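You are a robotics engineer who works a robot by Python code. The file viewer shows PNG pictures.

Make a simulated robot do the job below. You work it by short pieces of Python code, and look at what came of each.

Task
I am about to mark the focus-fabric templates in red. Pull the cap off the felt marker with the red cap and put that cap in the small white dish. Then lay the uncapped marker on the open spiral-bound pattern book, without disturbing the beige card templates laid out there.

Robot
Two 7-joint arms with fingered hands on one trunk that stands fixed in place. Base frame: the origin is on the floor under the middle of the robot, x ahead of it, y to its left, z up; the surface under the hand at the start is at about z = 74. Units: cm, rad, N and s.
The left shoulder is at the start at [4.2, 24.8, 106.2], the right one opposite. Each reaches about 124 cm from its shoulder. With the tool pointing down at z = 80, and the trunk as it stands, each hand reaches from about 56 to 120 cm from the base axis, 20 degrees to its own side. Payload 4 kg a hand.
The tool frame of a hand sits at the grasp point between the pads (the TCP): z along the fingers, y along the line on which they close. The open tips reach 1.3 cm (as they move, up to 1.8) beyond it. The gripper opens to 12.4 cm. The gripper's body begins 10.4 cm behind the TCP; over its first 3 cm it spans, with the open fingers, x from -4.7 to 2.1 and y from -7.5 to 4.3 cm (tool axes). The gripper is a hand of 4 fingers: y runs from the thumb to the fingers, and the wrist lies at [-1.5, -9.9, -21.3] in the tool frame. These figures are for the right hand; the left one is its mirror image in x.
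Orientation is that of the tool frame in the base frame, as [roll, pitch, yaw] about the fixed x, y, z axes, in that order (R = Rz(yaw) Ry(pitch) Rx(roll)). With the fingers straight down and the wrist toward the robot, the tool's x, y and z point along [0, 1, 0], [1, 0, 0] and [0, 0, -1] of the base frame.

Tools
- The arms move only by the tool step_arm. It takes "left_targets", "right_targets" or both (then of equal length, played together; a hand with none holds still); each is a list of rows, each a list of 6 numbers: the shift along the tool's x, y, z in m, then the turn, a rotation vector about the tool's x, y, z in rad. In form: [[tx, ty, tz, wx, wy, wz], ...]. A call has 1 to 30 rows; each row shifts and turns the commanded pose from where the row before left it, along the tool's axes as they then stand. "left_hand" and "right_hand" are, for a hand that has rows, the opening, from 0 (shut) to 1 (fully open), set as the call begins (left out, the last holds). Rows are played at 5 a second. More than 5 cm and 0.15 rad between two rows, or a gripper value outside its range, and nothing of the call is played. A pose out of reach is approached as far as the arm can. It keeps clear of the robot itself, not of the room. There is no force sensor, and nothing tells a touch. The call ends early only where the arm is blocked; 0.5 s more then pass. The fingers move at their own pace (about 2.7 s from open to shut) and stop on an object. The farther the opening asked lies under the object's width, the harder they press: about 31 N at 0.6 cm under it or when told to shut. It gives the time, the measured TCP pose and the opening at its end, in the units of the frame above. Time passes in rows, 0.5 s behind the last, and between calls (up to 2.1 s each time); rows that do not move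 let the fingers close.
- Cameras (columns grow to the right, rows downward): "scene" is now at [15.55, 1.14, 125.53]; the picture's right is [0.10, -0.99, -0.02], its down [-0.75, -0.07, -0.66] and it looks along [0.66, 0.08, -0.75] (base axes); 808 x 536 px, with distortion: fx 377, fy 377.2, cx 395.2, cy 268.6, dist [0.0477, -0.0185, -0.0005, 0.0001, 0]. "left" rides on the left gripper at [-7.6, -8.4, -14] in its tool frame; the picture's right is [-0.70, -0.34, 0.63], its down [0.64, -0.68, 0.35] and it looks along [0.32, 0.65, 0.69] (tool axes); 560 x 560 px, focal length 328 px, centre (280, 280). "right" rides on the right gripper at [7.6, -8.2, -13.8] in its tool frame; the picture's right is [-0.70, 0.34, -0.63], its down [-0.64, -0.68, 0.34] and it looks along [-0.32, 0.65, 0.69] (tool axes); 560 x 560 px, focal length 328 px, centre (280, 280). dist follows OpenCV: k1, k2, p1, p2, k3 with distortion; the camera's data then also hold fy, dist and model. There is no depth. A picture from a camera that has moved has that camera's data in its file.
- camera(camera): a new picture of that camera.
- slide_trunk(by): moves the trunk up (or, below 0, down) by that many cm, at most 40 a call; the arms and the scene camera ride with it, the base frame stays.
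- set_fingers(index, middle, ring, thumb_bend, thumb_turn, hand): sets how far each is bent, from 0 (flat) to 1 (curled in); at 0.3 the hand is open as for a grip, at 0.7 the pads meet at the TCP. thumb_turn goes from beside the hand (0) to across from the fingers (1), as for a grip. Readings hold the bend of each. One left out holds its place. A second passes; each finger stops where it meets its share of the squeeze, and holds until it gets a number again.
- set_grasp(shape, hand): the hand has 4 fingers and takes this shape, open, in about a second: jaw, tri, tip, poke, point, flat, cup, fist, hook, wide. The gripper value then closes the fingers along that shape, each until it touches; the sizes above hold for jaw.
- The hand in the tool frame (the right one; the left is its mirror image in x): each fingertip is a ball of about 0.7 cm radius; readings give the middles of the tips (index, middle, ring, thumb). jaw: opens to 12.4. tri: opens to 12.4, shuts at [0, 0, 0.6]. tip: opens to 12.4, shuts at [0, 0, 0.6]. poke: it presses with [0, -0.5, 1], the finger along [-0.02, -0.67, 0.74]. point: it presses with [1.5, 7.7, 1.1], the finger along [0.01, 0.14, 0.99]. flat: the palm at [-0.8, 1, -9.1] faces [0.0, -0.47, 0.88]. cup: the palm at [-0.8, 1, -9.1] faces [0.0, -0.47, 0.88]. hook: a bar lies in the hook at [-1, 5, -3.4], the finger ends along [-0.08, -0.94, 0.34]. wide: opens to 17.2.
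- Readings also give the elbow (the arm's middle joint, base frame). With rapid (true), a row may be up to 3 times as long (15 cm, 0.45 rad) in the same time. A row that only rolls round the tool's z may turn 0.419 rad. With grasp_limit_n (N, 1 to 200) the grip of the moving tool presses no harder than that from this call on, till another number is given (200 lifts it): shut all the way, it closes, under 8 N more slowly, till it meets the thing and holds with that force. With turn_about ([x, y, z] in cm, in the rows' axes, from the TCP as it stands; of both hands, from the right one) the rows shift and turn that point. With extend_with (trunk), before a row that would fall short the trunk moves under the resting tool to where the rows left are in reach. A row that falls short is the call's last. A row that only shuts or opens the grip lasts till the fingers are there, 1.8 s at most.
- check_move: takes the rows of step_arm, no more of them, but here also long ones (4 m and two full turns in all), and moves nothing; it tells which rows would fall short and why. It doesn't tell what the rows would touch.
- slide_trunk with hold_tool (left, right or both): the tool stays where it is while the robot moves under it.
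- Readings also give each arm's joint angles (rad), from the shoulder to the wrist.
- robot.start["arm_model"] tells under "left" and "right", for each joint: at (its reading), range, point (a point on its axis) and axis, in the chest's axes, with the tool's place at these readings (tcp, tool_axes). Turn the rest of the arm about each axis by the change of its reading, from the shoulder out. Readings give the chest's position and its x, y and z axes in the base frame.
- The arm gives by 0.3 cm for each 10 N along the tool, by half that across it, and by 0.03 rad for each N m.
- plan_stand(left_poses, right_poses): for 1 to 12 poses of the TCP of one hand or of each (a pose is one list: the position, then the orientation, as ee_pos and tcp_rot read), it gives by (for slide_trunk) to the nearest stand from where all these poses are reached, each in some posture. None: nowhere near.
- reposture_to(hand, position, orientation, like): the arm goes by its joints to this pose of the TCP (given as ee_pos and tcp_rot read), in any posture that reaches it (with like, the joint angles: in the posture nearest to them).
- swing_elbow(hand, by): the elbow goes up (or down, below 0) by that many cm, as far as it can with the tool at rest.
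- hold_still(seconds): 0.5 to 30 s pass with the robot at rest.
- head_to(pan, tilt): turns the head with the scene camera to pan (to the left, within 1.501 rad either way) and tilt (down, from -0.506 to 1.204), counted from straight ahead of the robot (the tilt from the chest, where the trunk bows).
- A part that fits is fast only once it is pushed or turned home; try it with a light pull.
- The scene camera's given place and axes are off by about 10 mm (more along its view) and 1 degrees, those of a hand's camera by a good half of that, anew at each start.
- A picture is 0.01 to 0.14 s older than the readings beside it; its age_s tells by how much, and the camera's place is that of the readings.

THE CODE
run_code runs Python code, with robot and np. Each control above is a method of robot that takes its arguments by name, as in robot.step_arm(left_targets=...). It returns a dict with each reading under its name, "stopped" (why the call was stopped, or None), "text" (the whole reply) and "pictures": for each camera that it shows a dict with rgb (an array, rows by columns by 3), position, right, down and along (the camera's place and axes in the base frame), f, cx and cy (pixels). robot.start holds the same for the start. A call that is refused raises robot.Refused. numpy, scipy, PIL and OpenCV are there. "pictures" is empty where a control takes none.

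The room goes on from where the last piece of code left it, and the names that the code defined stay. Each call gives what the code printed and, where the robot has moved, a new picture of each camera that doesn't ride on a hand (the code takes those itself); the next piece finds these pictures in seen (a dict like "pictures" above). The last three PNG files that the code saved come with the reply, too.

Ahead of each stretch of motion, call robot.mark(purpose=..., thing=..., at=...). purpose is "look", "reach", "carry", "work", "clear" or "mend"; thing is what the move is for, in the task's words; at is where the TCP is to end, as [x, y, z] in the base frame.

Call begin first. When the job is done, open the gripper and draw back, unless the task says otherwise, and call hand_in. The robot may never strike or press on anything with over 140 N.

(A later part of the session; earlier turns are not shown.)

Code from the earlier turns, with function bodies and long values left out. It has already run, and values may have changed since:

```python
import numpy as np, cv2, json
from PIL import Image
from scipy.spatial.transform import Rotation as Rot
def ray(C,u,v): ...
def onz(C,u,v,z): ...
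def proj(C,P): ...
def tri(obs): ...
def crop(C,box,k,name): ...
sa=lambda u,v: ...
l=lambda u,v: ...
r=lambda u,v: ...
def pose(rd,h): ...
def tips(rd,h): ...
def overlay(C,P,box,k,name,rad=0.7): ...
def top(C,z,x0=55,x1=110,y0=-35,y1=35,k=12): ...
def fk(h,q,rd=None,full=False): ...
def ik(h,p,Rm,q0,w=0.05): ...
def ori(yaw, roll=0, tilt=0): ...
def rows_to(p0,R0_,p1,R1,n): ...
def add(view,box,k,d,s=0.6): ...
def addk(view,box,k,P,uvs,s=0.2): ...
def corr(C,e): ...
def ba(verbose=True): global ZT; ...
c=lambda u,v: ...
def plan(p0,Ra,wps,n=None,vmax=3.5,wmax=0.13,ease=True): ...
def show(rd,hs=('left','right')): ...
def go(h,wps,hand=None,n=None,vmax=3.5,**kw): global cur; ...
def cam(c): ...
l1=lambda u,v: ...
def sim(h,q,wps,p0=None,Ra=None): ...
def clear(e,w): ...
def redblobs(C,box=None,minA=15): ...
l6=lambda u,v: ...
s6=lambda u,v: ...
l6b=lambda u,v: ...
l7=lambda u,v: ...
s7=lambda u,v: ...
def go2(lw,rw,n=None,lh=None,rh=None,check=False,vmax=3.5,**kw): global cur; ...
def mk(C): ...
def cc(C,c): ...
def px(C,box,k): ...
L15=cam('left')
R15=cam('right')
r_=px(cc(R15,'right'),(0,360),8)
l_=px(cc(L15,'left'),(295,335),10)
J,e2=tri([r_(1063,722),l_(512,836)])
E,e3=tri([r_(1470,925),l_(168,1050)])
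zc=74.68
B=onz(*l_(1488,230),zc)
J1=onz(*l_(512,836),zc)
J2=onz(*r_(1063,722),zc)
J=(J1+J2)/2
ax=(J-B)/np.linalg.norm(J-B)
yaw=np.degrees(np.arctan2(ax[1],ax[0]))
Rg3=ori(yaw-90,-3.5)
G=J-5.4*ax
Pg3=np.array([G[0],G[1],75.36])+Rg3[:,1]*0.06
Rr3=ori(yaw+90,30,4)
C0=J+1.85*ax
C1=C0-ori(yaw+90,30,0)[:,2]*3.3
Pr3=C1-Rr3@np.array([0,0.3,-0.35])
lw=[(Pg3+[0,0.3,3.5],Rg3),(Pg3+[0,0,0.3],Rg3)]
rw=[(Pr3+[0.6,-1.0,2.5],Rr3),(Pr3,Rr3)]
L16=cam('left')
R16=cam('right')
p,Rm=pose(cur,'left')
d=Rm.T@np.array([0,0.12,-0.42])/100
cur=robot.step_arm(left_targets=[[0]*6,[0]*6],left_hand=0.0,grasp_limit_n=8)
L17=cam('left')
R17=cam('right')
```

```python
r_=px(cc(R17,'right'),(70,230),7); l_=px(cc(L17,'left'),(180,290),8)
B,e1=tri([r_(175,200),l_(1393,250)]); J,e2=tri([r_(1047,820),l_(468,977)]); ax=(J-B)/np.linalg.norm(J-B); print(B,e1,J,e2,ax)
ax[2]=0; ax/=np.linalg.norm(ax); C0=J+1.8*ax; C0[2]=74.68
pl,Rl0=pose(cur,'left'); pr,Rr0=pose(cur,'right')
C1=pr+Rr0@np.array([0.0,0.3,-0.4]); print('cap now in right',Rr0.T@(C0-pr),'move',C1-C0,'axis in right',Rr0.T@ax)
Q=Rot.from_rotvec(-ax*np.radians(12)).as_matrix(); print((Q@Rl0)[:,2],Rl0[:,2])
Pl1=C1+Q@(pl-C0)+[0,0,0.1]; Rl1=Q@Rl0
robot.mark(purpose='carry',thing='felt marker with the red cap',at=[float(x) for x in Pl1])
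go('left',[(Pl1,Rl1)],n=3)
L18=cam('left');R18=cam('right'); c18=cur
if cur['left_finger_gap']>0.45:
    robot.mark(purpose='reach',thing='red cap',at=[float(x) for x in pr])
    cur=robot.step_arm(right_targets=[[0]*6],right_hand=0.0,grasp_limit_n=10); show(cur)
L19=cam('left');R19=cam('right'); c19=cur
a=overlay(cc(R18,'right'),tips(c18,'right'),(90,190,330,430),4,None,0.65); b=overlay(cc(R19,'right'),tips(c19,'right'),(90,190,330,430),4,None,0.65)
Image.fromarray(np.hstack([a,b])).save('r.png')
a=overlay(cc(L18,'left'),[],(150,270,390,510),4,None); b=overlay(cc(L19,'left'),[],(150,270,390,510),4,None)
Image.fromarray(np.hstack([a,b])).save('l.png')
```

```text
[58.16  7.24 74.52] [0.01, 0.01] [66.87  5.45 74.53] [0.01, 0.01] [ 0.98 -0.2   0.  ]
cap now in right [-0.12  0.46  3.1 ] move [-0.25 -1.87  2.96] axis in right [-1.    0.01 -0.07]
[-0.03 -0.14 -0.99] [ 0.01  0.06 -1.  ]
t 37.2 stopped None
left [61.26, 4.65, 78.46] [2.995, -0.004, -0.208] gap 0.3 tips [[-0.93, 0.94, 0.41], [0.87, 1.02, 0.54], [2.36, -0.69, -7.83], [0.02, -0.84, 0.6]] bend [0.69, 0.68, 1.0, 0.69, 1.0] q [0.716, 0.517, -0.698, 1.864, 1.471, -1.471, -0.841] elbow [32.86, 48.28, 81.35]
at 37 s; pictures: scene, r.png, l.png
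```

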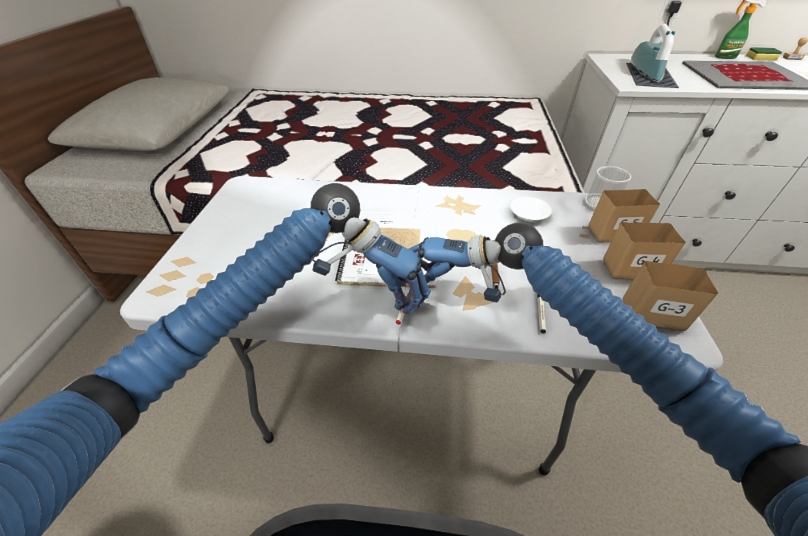

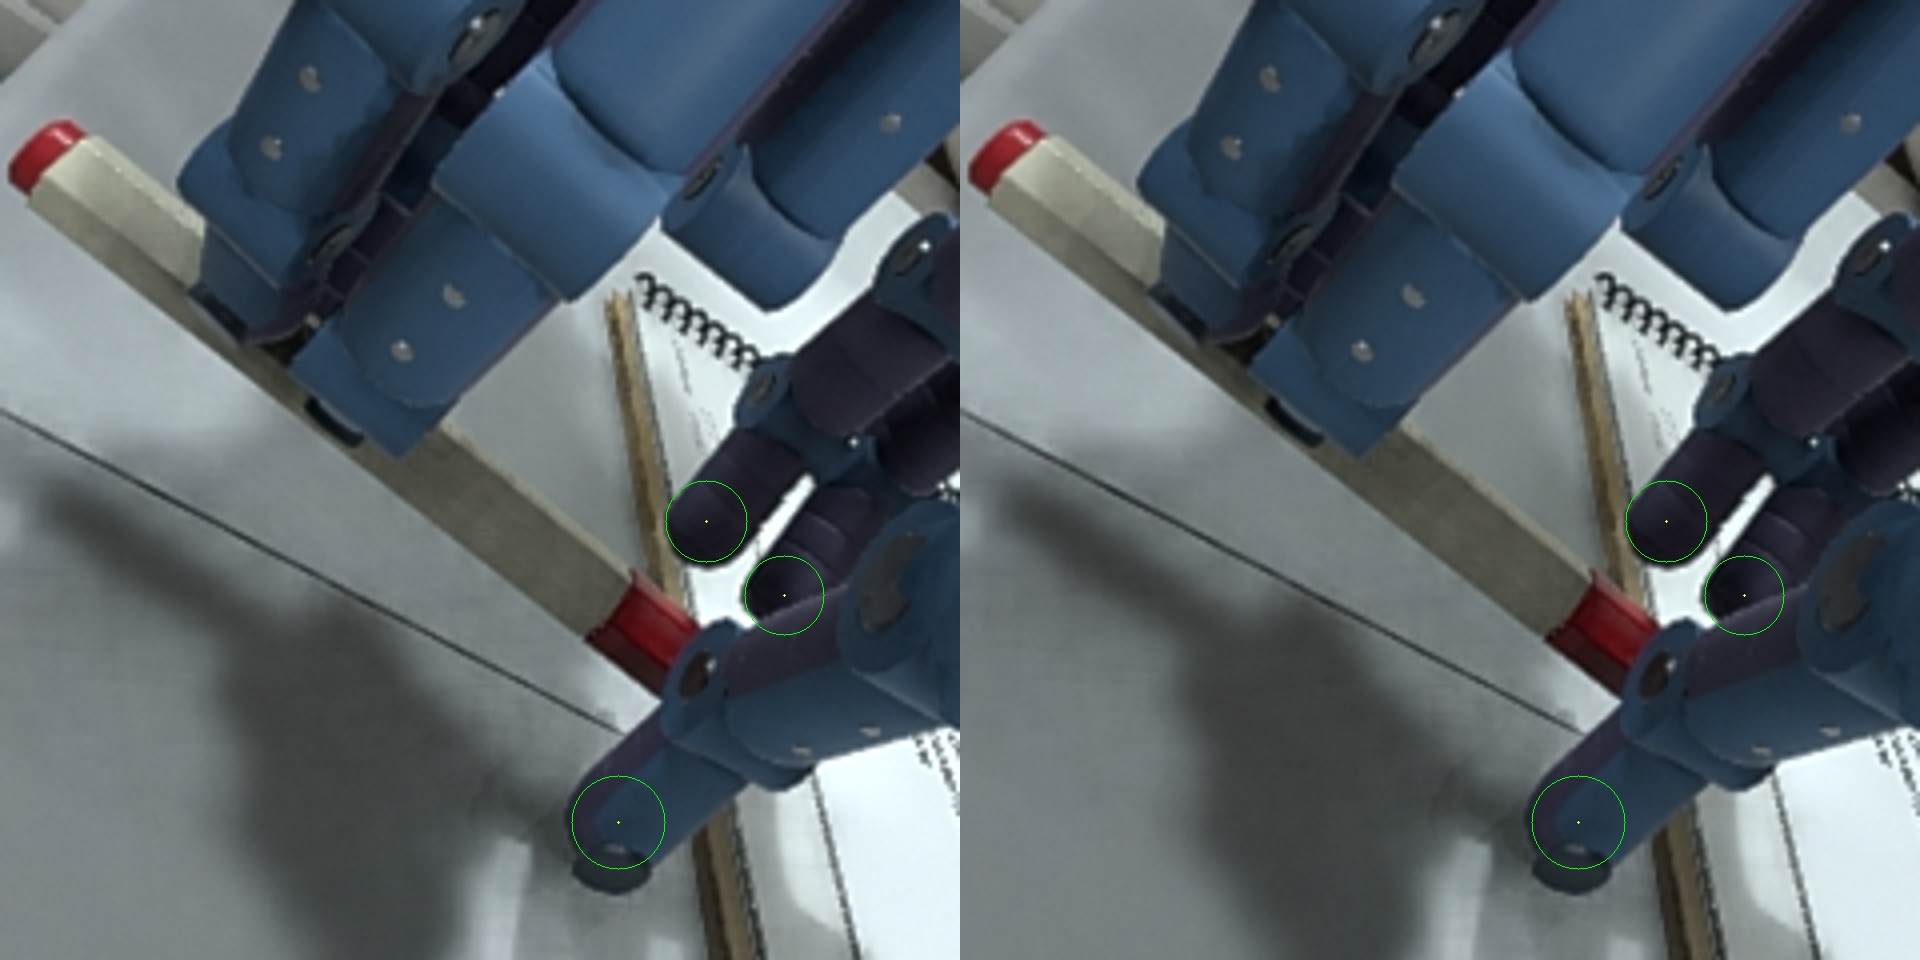

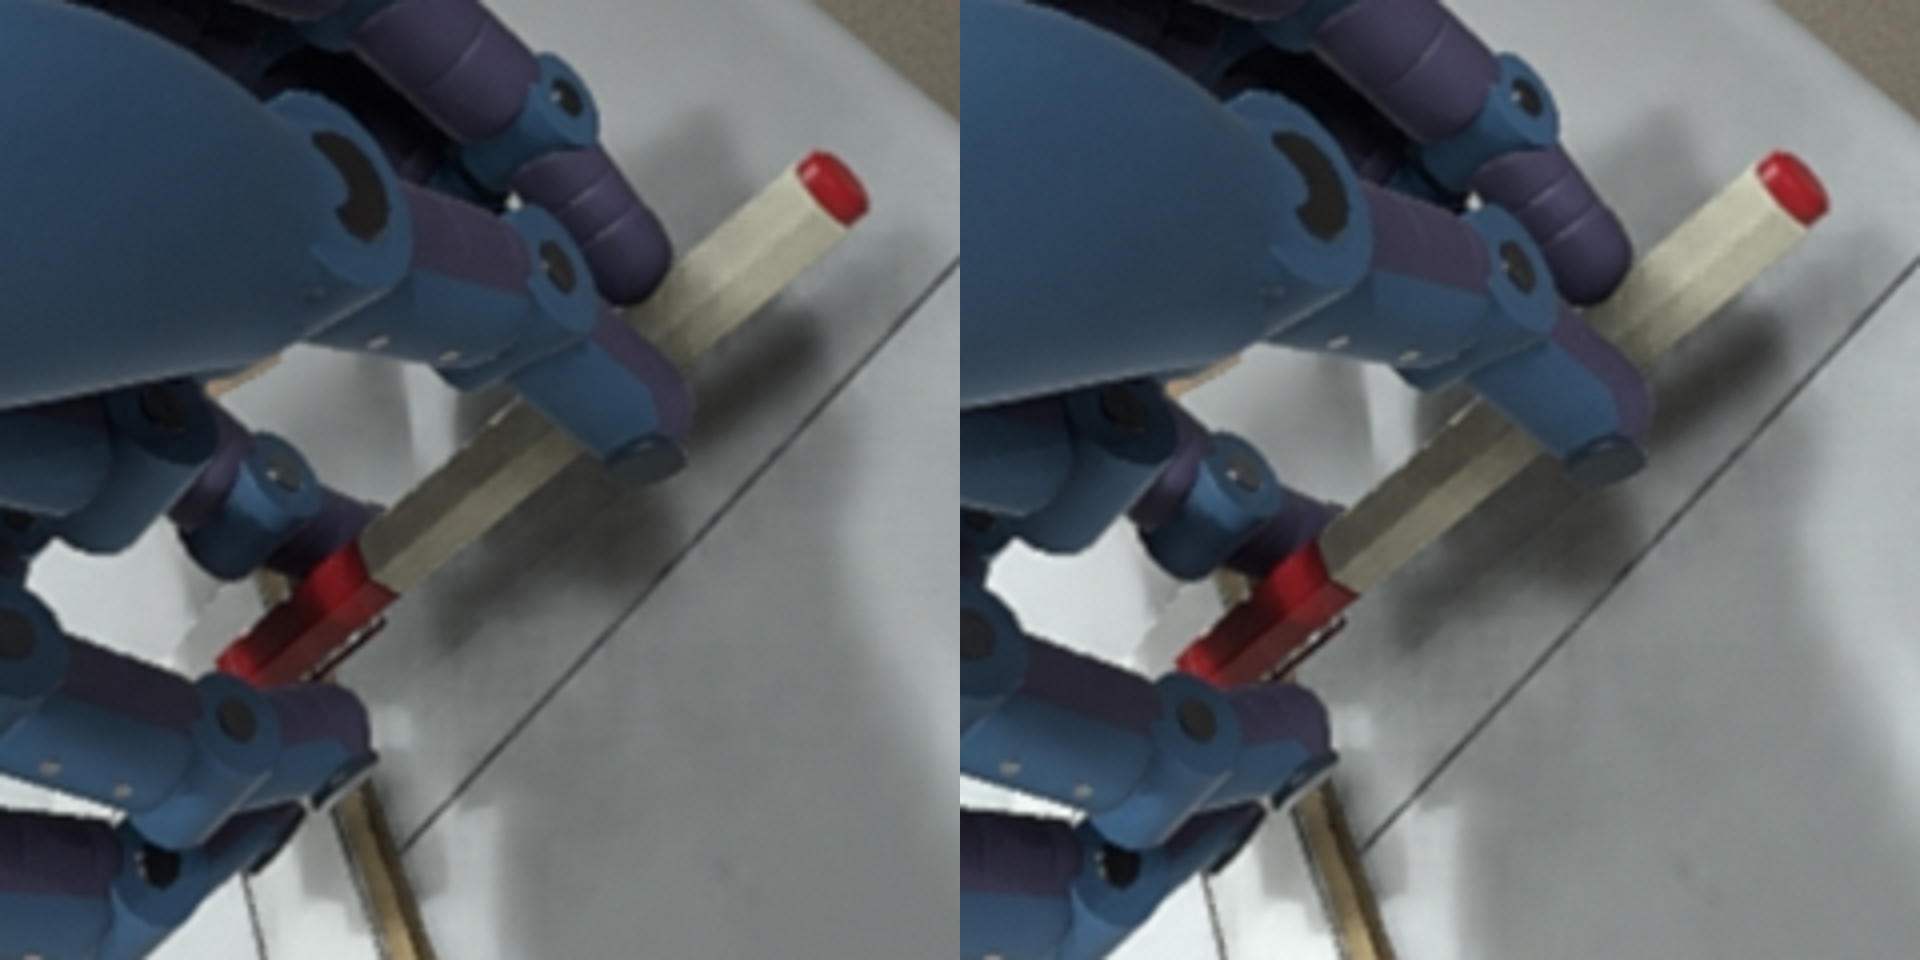

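```python
r_=px(cc(R18,'right'),(90,190),4); l_=px(cc(L18,'left'),(150,270),4)
B,e1=tri([r_(59,171),l_(820,200)]); J,e2=tri([r_(611,606),l_(377,568)]); ax=(J-B)/np.linalg.norm(J-B); print(B,e1,J,e2,ax,np.linalg.norm(J-B))
pl,Rl0=pose(cur,'left'); pr,Rr0=pose(cur,'right'); C=J+1.8*ax
print('cap in right',Rr0.T@(C-pr),Rr0.T@ax,'barrel in left',Rl0.T@(B+3.5*ax-pl),Rl0.T@ax)
Lx=cam('left'); print(mk(L18),mk(Lx))
```

```text
[57.83  5.14 77.43] [0.03, 0.03] [66.58  3.38 77.13] [0.06, 0.06] [ 0.98 -0.2  -0.03] 8.934565661114224
cap in right [-0.03 -0.14 -0.01] [-1.   -0.01 -0.04] barrel in left [0.03 0.03 1.16] [ 1.   -0.02  0.04]
[(np.int32(158), array([358.13, 316.52])), (np.int32(211), array([235.47, 417.57]))] [(np.int32(157), array([358.17, 316.56])), (np.int32(395), array([228.62, 423.59]))]
at 37 s; pictures: none, as the robot has not moved
```

```python
robot.mark(purpose='reach',thing='red cap',at=[float(x) for x in pr+Rr0@np.array([0,-0.4,0.45])])
cur=robot.step_arm(right_targets=[[0,-0.004,0.0045,0,0,0]],right_hand=0.0,grasp_limit_n=12); show(cur)
L19=cam('left');R19=cam('right'); c19=cur
Image.fromarray(overlay(cc(R19,'right'),tips(c19,'right'),(70,190,330,430),6,None,0.65)).save('r.png')
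Image.fromarray(overlay(cc(L19,'left'),tips(c19,'right'),(150,270,410,510),6,None,0.65)).save('l.png')
```

```text
t 37.9 stopped None
left [61.29, 4.65, 78.45] [2.995, -0.004, -0.208] gap 0.49 tips [[-0.78, 0.8, 0.52], [0.75, 0.92, 0.56], [2.42, -0.72, -7.95], [0.08, -0.86, 0.71]] bend [0.69, 0.68, 1.0, 0.72, 1.0] q [0.716, 0.517, -0.696, 1.864, 1.471, -1.471, -0.843] elbow [32.46, 48.35, 81.21]
right [68.25, 3.08, 76.61] [2.618, -0.066, 2.969] gap 1.65 tips [[0.93, 1.57, 0.5], [-0.97, 1.35, 0.51], [-2.39, -1.05, -6.75], [-0.04, -1.54, 0.75]] bend [0.65, 0.65, 0.95, 0.65, 1.0] q [0.717, 0.531, -0.819, 1.742, 1.59, -0.876, -0.742] elbow [32.58, -48.89, 81.54]
at 38 s; pictures: scene, r.png, l.png
```

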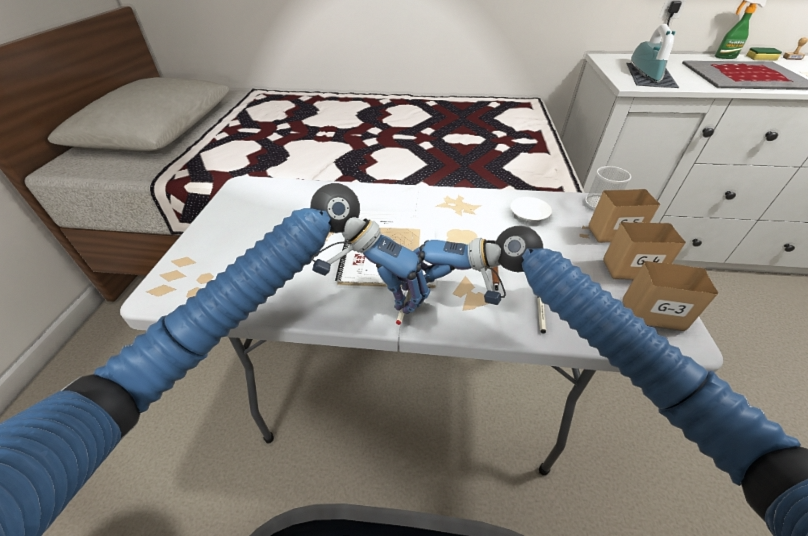

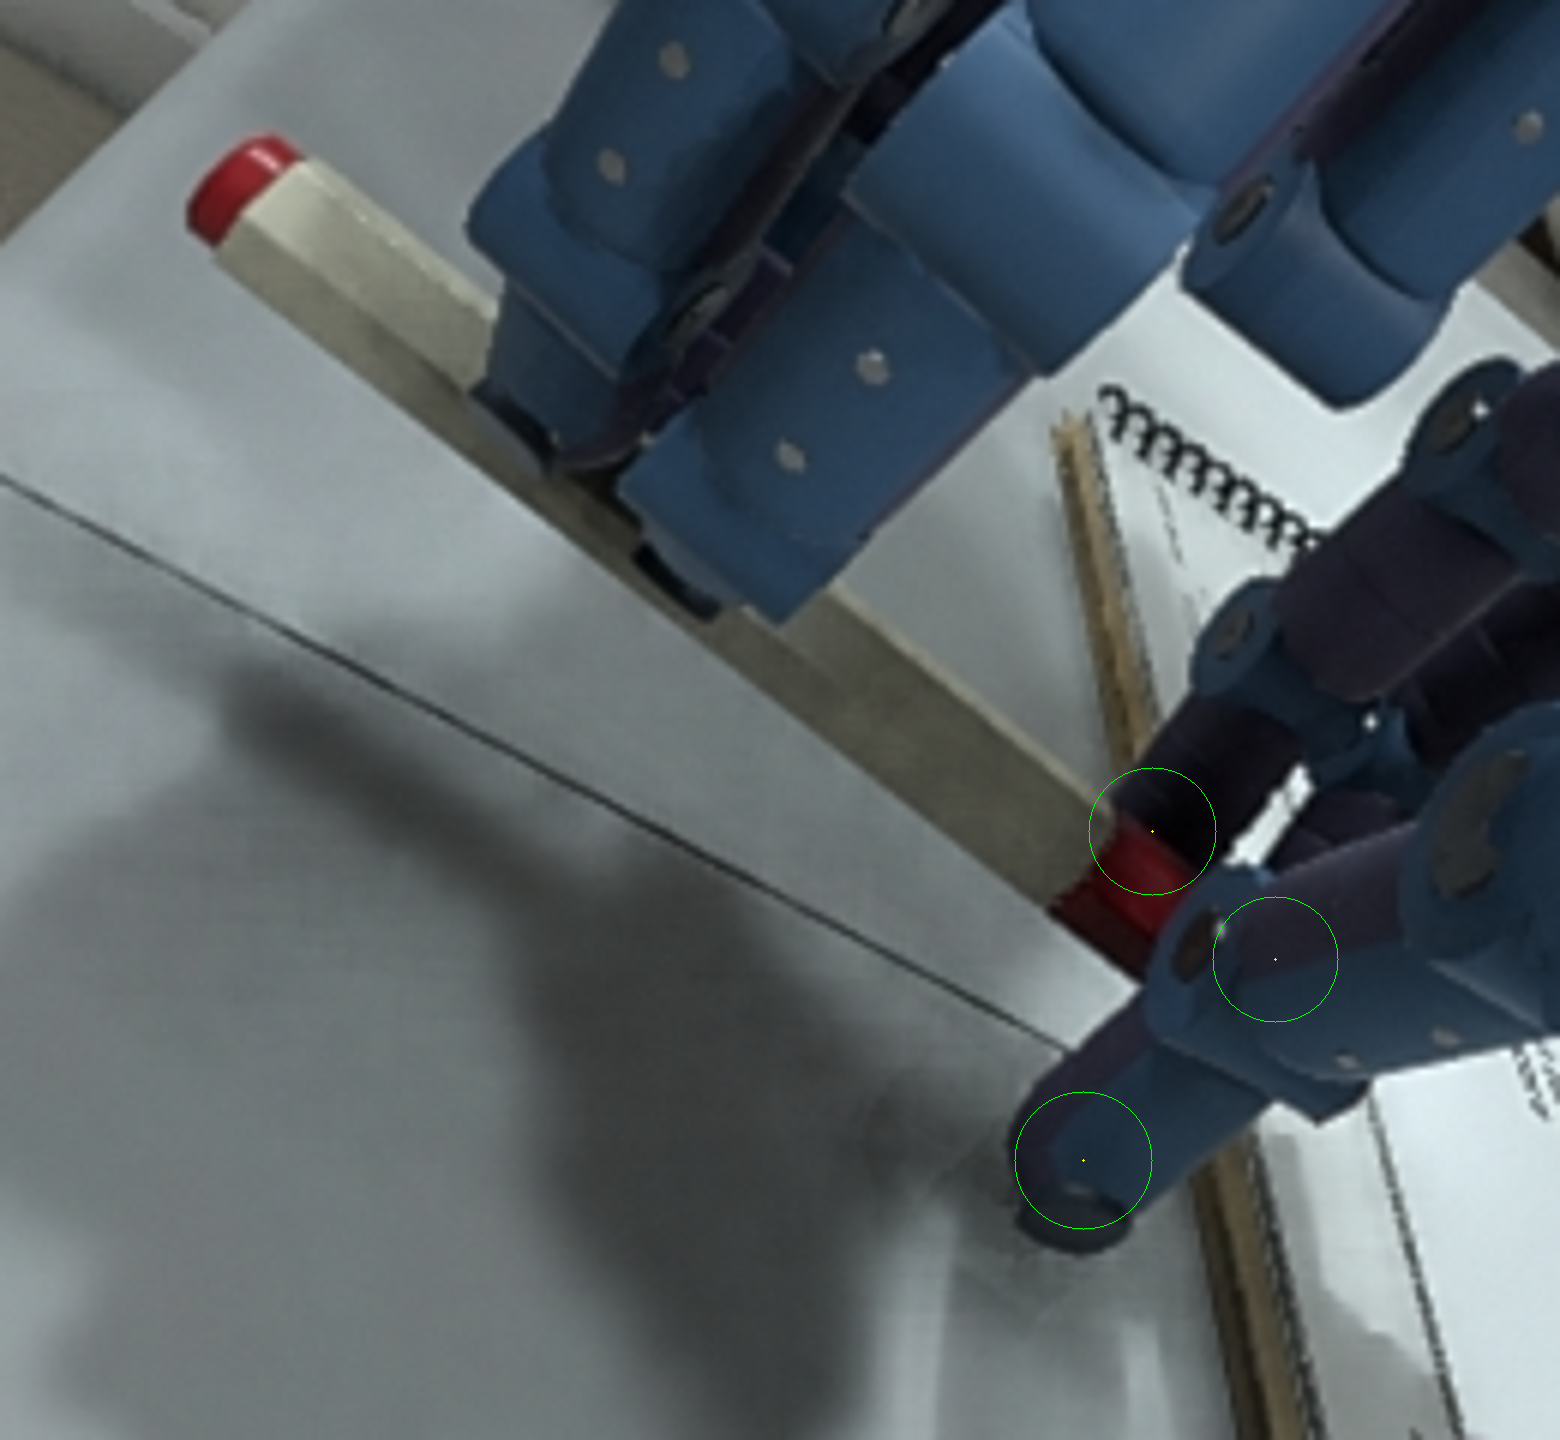

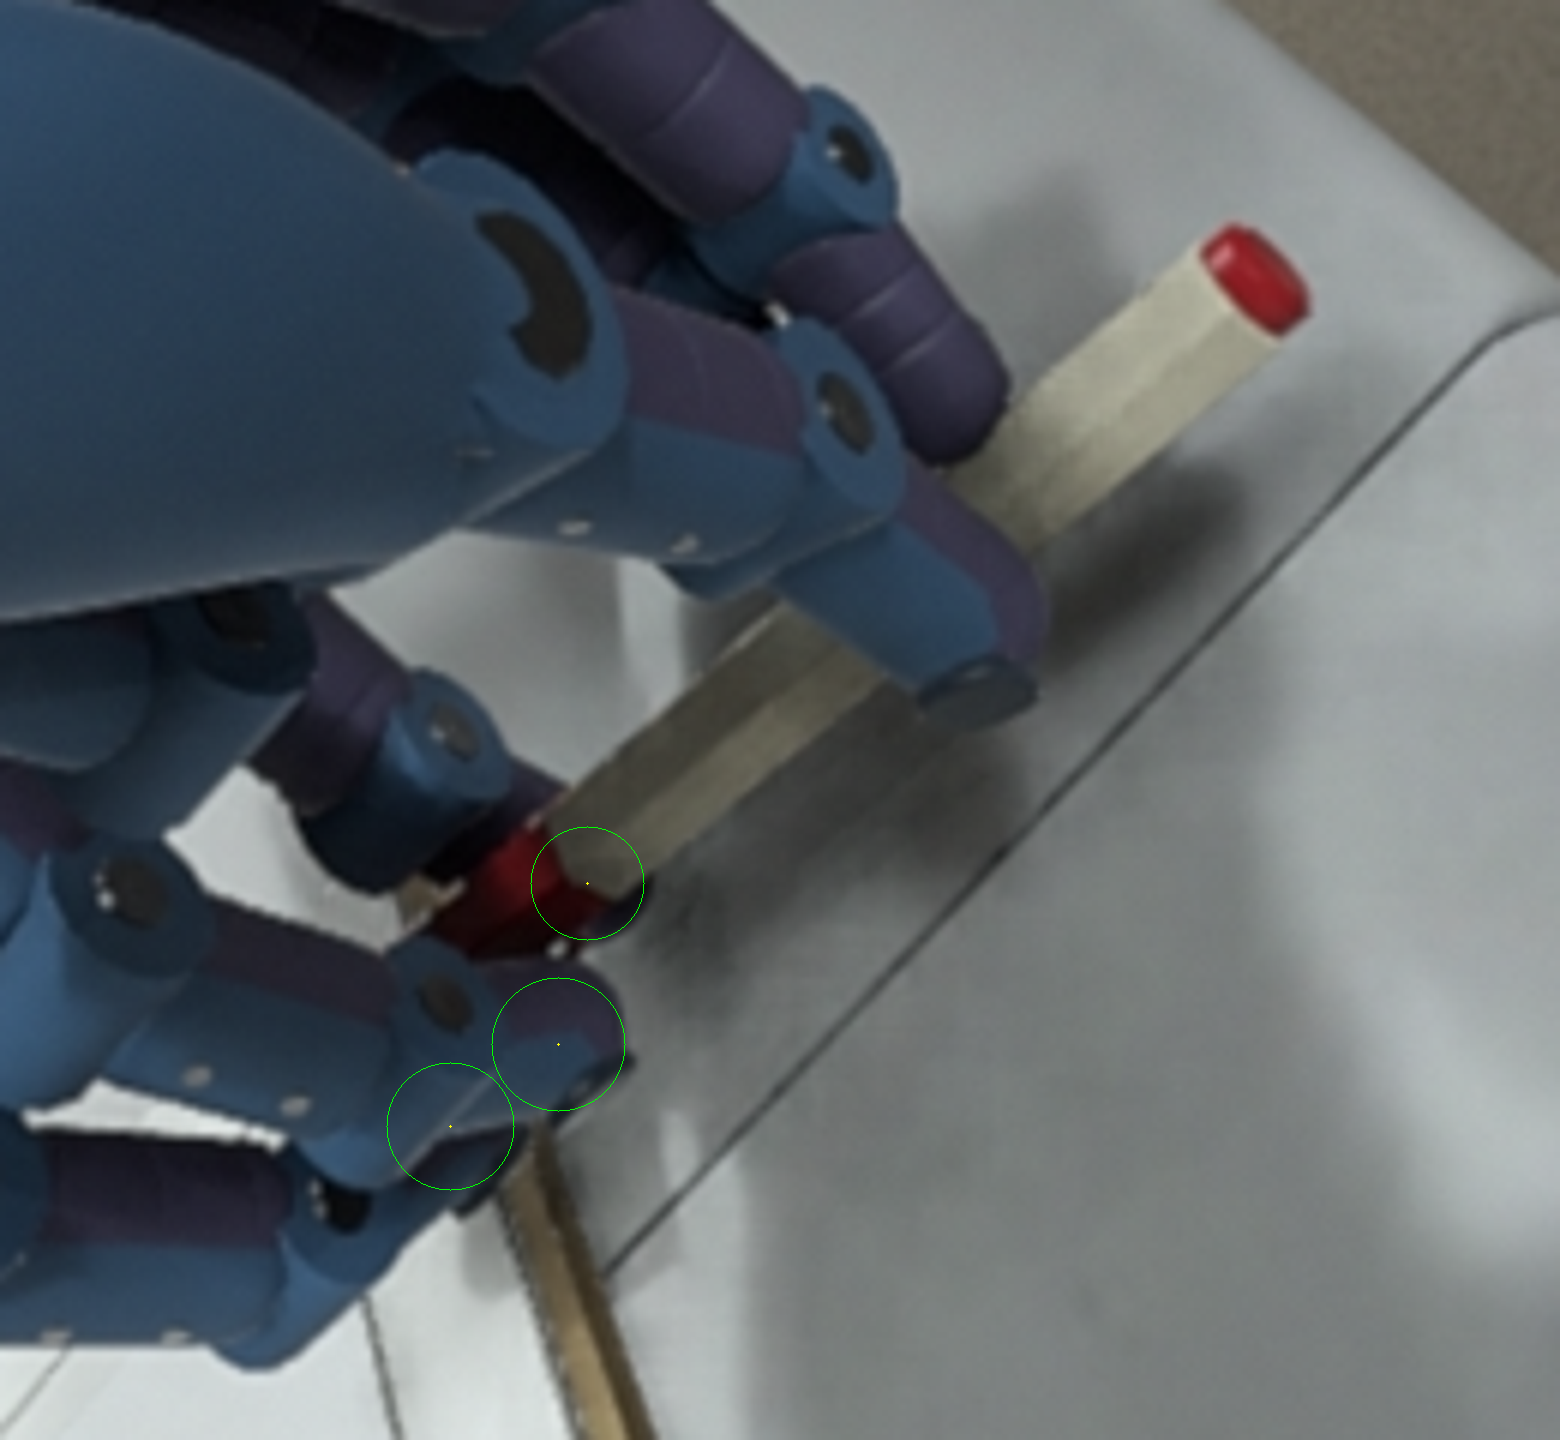

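```python
cur=robot.step_arm(right_targets=[[0]*6]); show(cur)
L20=cam('left');R20=cam('right'); c20=cur
Image.fromarray(overlay(cc(R20,'right'),tips(c20,'right'),(70,190,330,430),6,None,0.65)).save('r.png')
Image.fromarray(overlay(cc(L20,'left'),tips(c20,'right'),(150,270,410,510),6,None,0.65)).save('l.png')
```

```text
t 38.9 stopped None
left [61.27, 4.65, 78.42] [2.993, -0.004, -0.208] gap 0.48 tips [[-0.78, 0.8, 0.52], [0.75, 0.92, 0.56], [2.42, -0.72, -7.95], [0.08, -0.86, 0.71]] bend [0.69, 0.68, 1.0, 0.72, 1.0] q [0.71, 0.517, -0.698, 1.861, 1.47, -1.468, -0.848] elbow [32.72, 48.52, 81.32]
right [68.26, 3.02, 76.55] [2.618, -0.065, 2.969] gap 0.93 tips [[0.67, 1.21, 0.48], [-0.87, 1.19, 0.5], [-2.41, -0.85, -7.34], [-0.06, -0.86, 0.67]] bend [0.67, 0.67, 0.99, 0.72, 1.0] q [0.717, 0.532, -0.827, 1.737, 1.597, -0.869, -0.75] elbow [32.26, -48.86, 81.74]
at 39 s; pictures: scene, r.png, l.png
```

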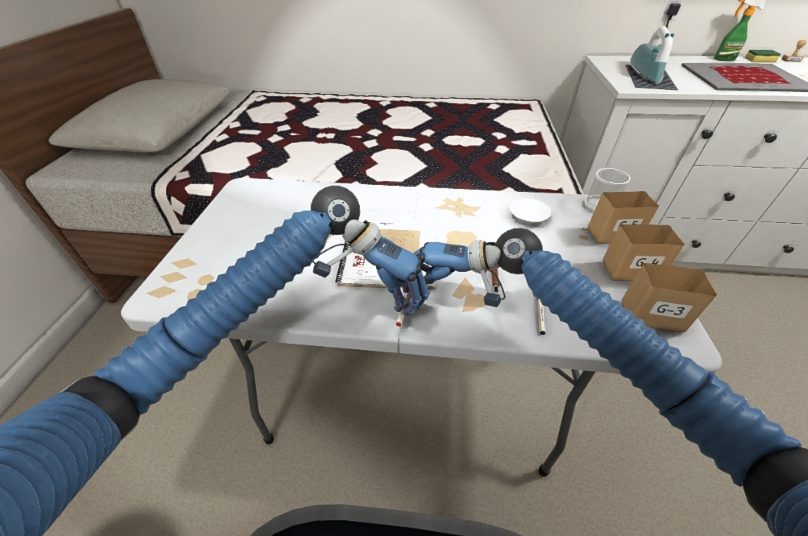

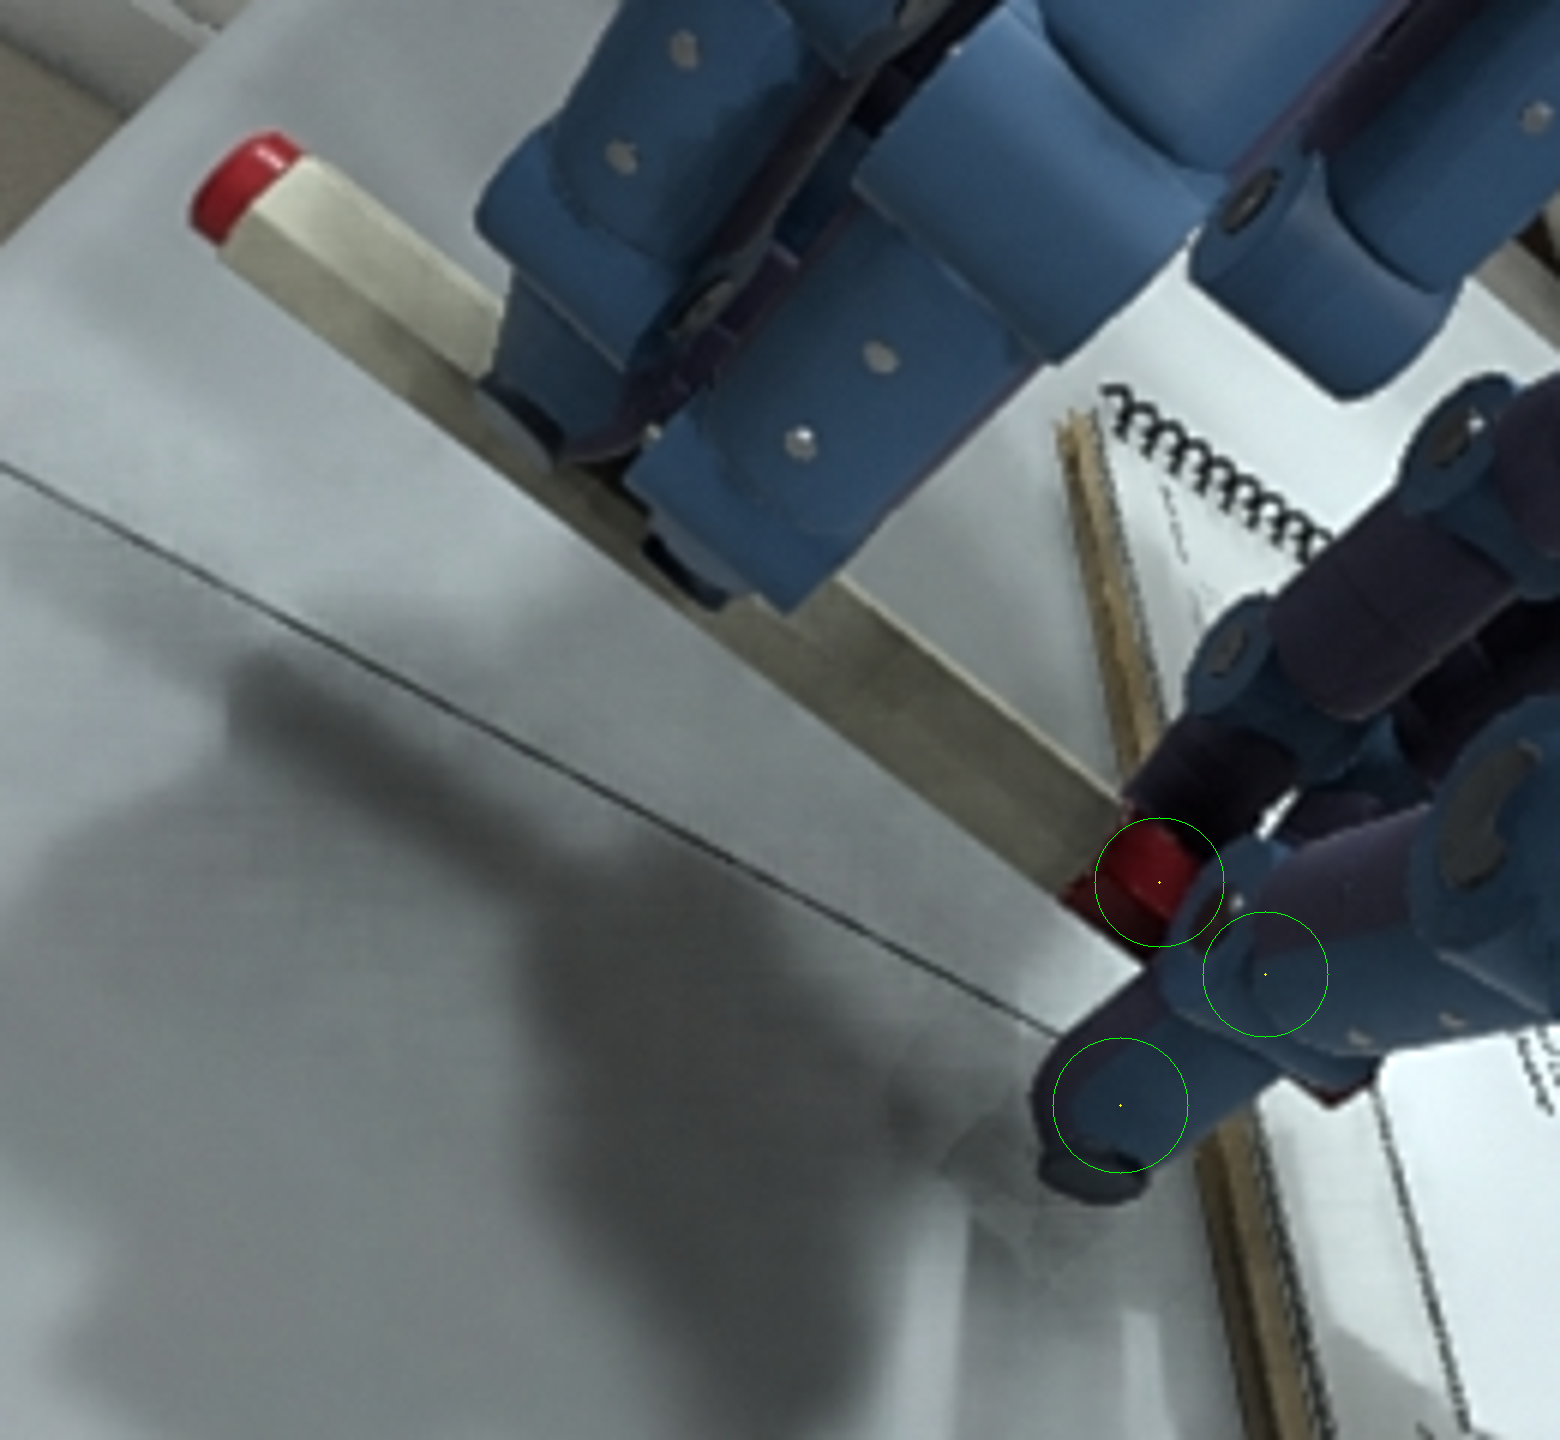

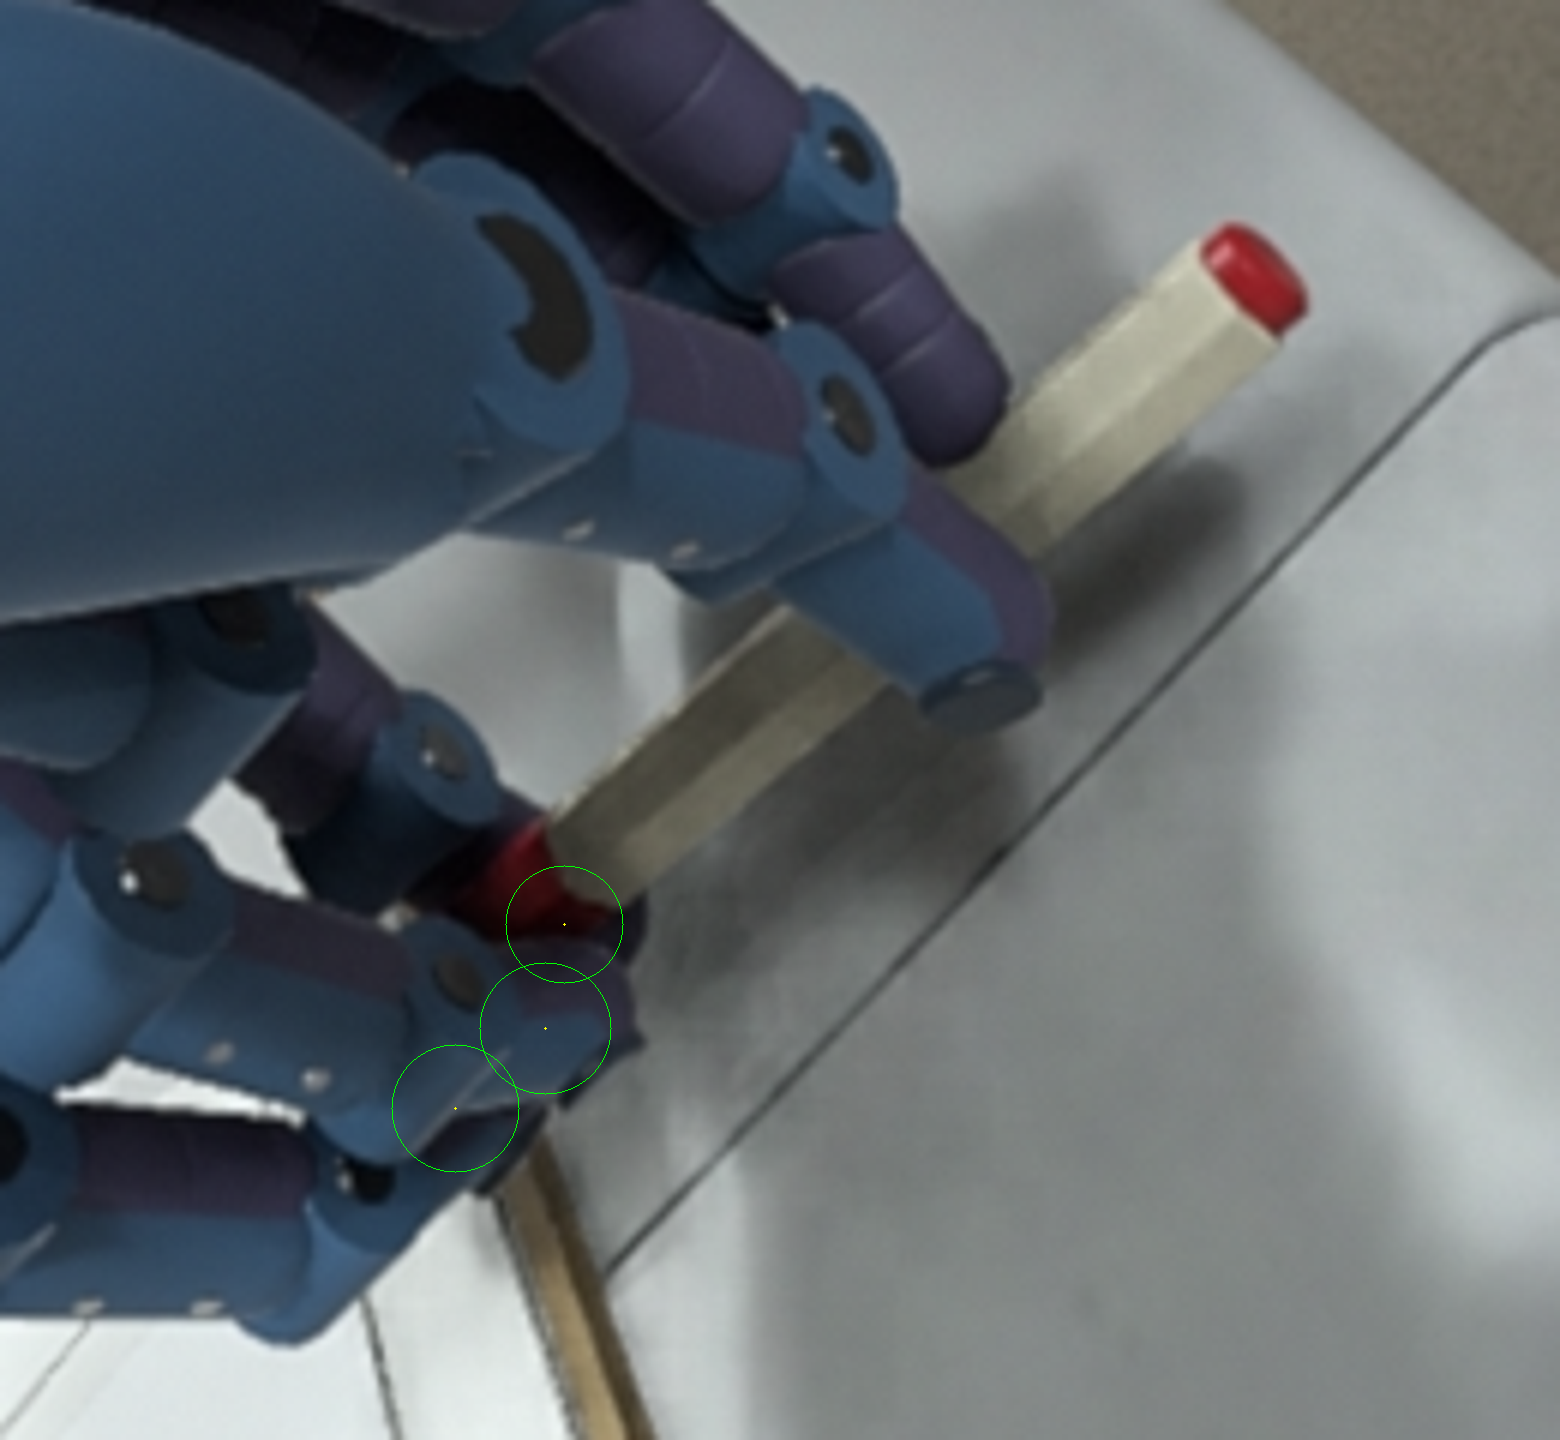

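```python
def meas(Rc,Lc,rd,rb,lb,rj,lj,rbox=(70,190),lbox=(150,270),k=6):
    r_=px(cc(Rc,'right'),rbox,k); l_=px(cc(Lc,'left'),lbox,k)
    B,e1=tri([r_(*rb),l_(*lb)]); J,e2=tri([r_(*rj),l_(*lj)]); ax=(J-B)/np.linalg.norm(J-B); print(B,e1,J,e2,ax,np.linalg.norm(J-B))
    pl,Rl0=pose(rd,'left'); pr,Rr0=pose(rd,'right'); C=J+1.8*ax
    print('cap in right',Rr0.T@(C-pr),Rr0.T@ax,'barrel in left',Rl0.T@(B+3.5*ax-pl),Rl0.T@ax); return B,J,ax
B,J,ax=meas(R20,L20,c20,(265,202),(1240,295),(1095,850),(585,865))
pl,Rl0=pose(cur,'left'); g=Rl0.T@(B+3.5*ax-pl); d=(g-np.array([g[0],0.2,-0.35]))/100; print(d)
robot.mark(purpose='mend',thing='felt marker with the red cap',at=[float(x) for x in pl+Rl0@d*100])
cur=robot.step_arm(left_targets=[[0]*6,[*map(float,d*.5),0,0,0],[*map(float,d*.5),0,0,0]],left_hand=0.19); show(cur)
L21=cam('left');R21=cam('right'); c21=cur
Image.fromarray(overlay(cc(R21,'right'),[],(70,190,330,430),6,None,0.65)).save('r.png')
Image.fromarray(overlay(cc(L21,'left'),[],(150,270,410,510),6,None,0.65)).save('l.png')
```

```text
[57.82  5.21 77.46] [0.01, 0.01] [66.53  3.65 77.13] [0.07, 0.07] [ 0.98 -0.18 -0.04] 8.853114281683604
cap in right [ 0.05  0.53 -0.29] [-1.    0.01 -0.03] barrel in left [ 0.   -0.1   1.08] [ 1.   -0.04  0.04]
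[ 0.   -0.    0.01]
t 40.9 stopped None
left [61.27, 4.66, 77.05] [2.995, -0.004, -0.208] gap 2.51 tips [[-0.78, 1.89, 0.43], [0.88, 1.88, 0.48], [2.4, -0.94, -6.7], [-0.02, -2.0, 0.8]] bend [0.63, 0.63, 0.95, 0.62, 1.0] q [0.696, 0.517, -0.703, 1.85, 1.461, -1.456, -0.866] elbow [32.14, 48.32, 81.17]
right [68.28, 3.03, 76.6] [2.618, -0.065, 2.969] gap 0.88 tips [[0.67, 1.21, 0.48], [-0.88, 1.24, 0.55], [-2.42, -0.73, -7.88], [-0.14, -0.9, 0.74]] bend [0.67, 0.67, 1.0, 0.72, 1.0] q [0.717, 0.532, -0.827, 1.737, 1.595, -0.869, -0.749] elbow [32.47, -48.88, 81.72]
at 41 s; pictures: scene, r.png, l.png
```

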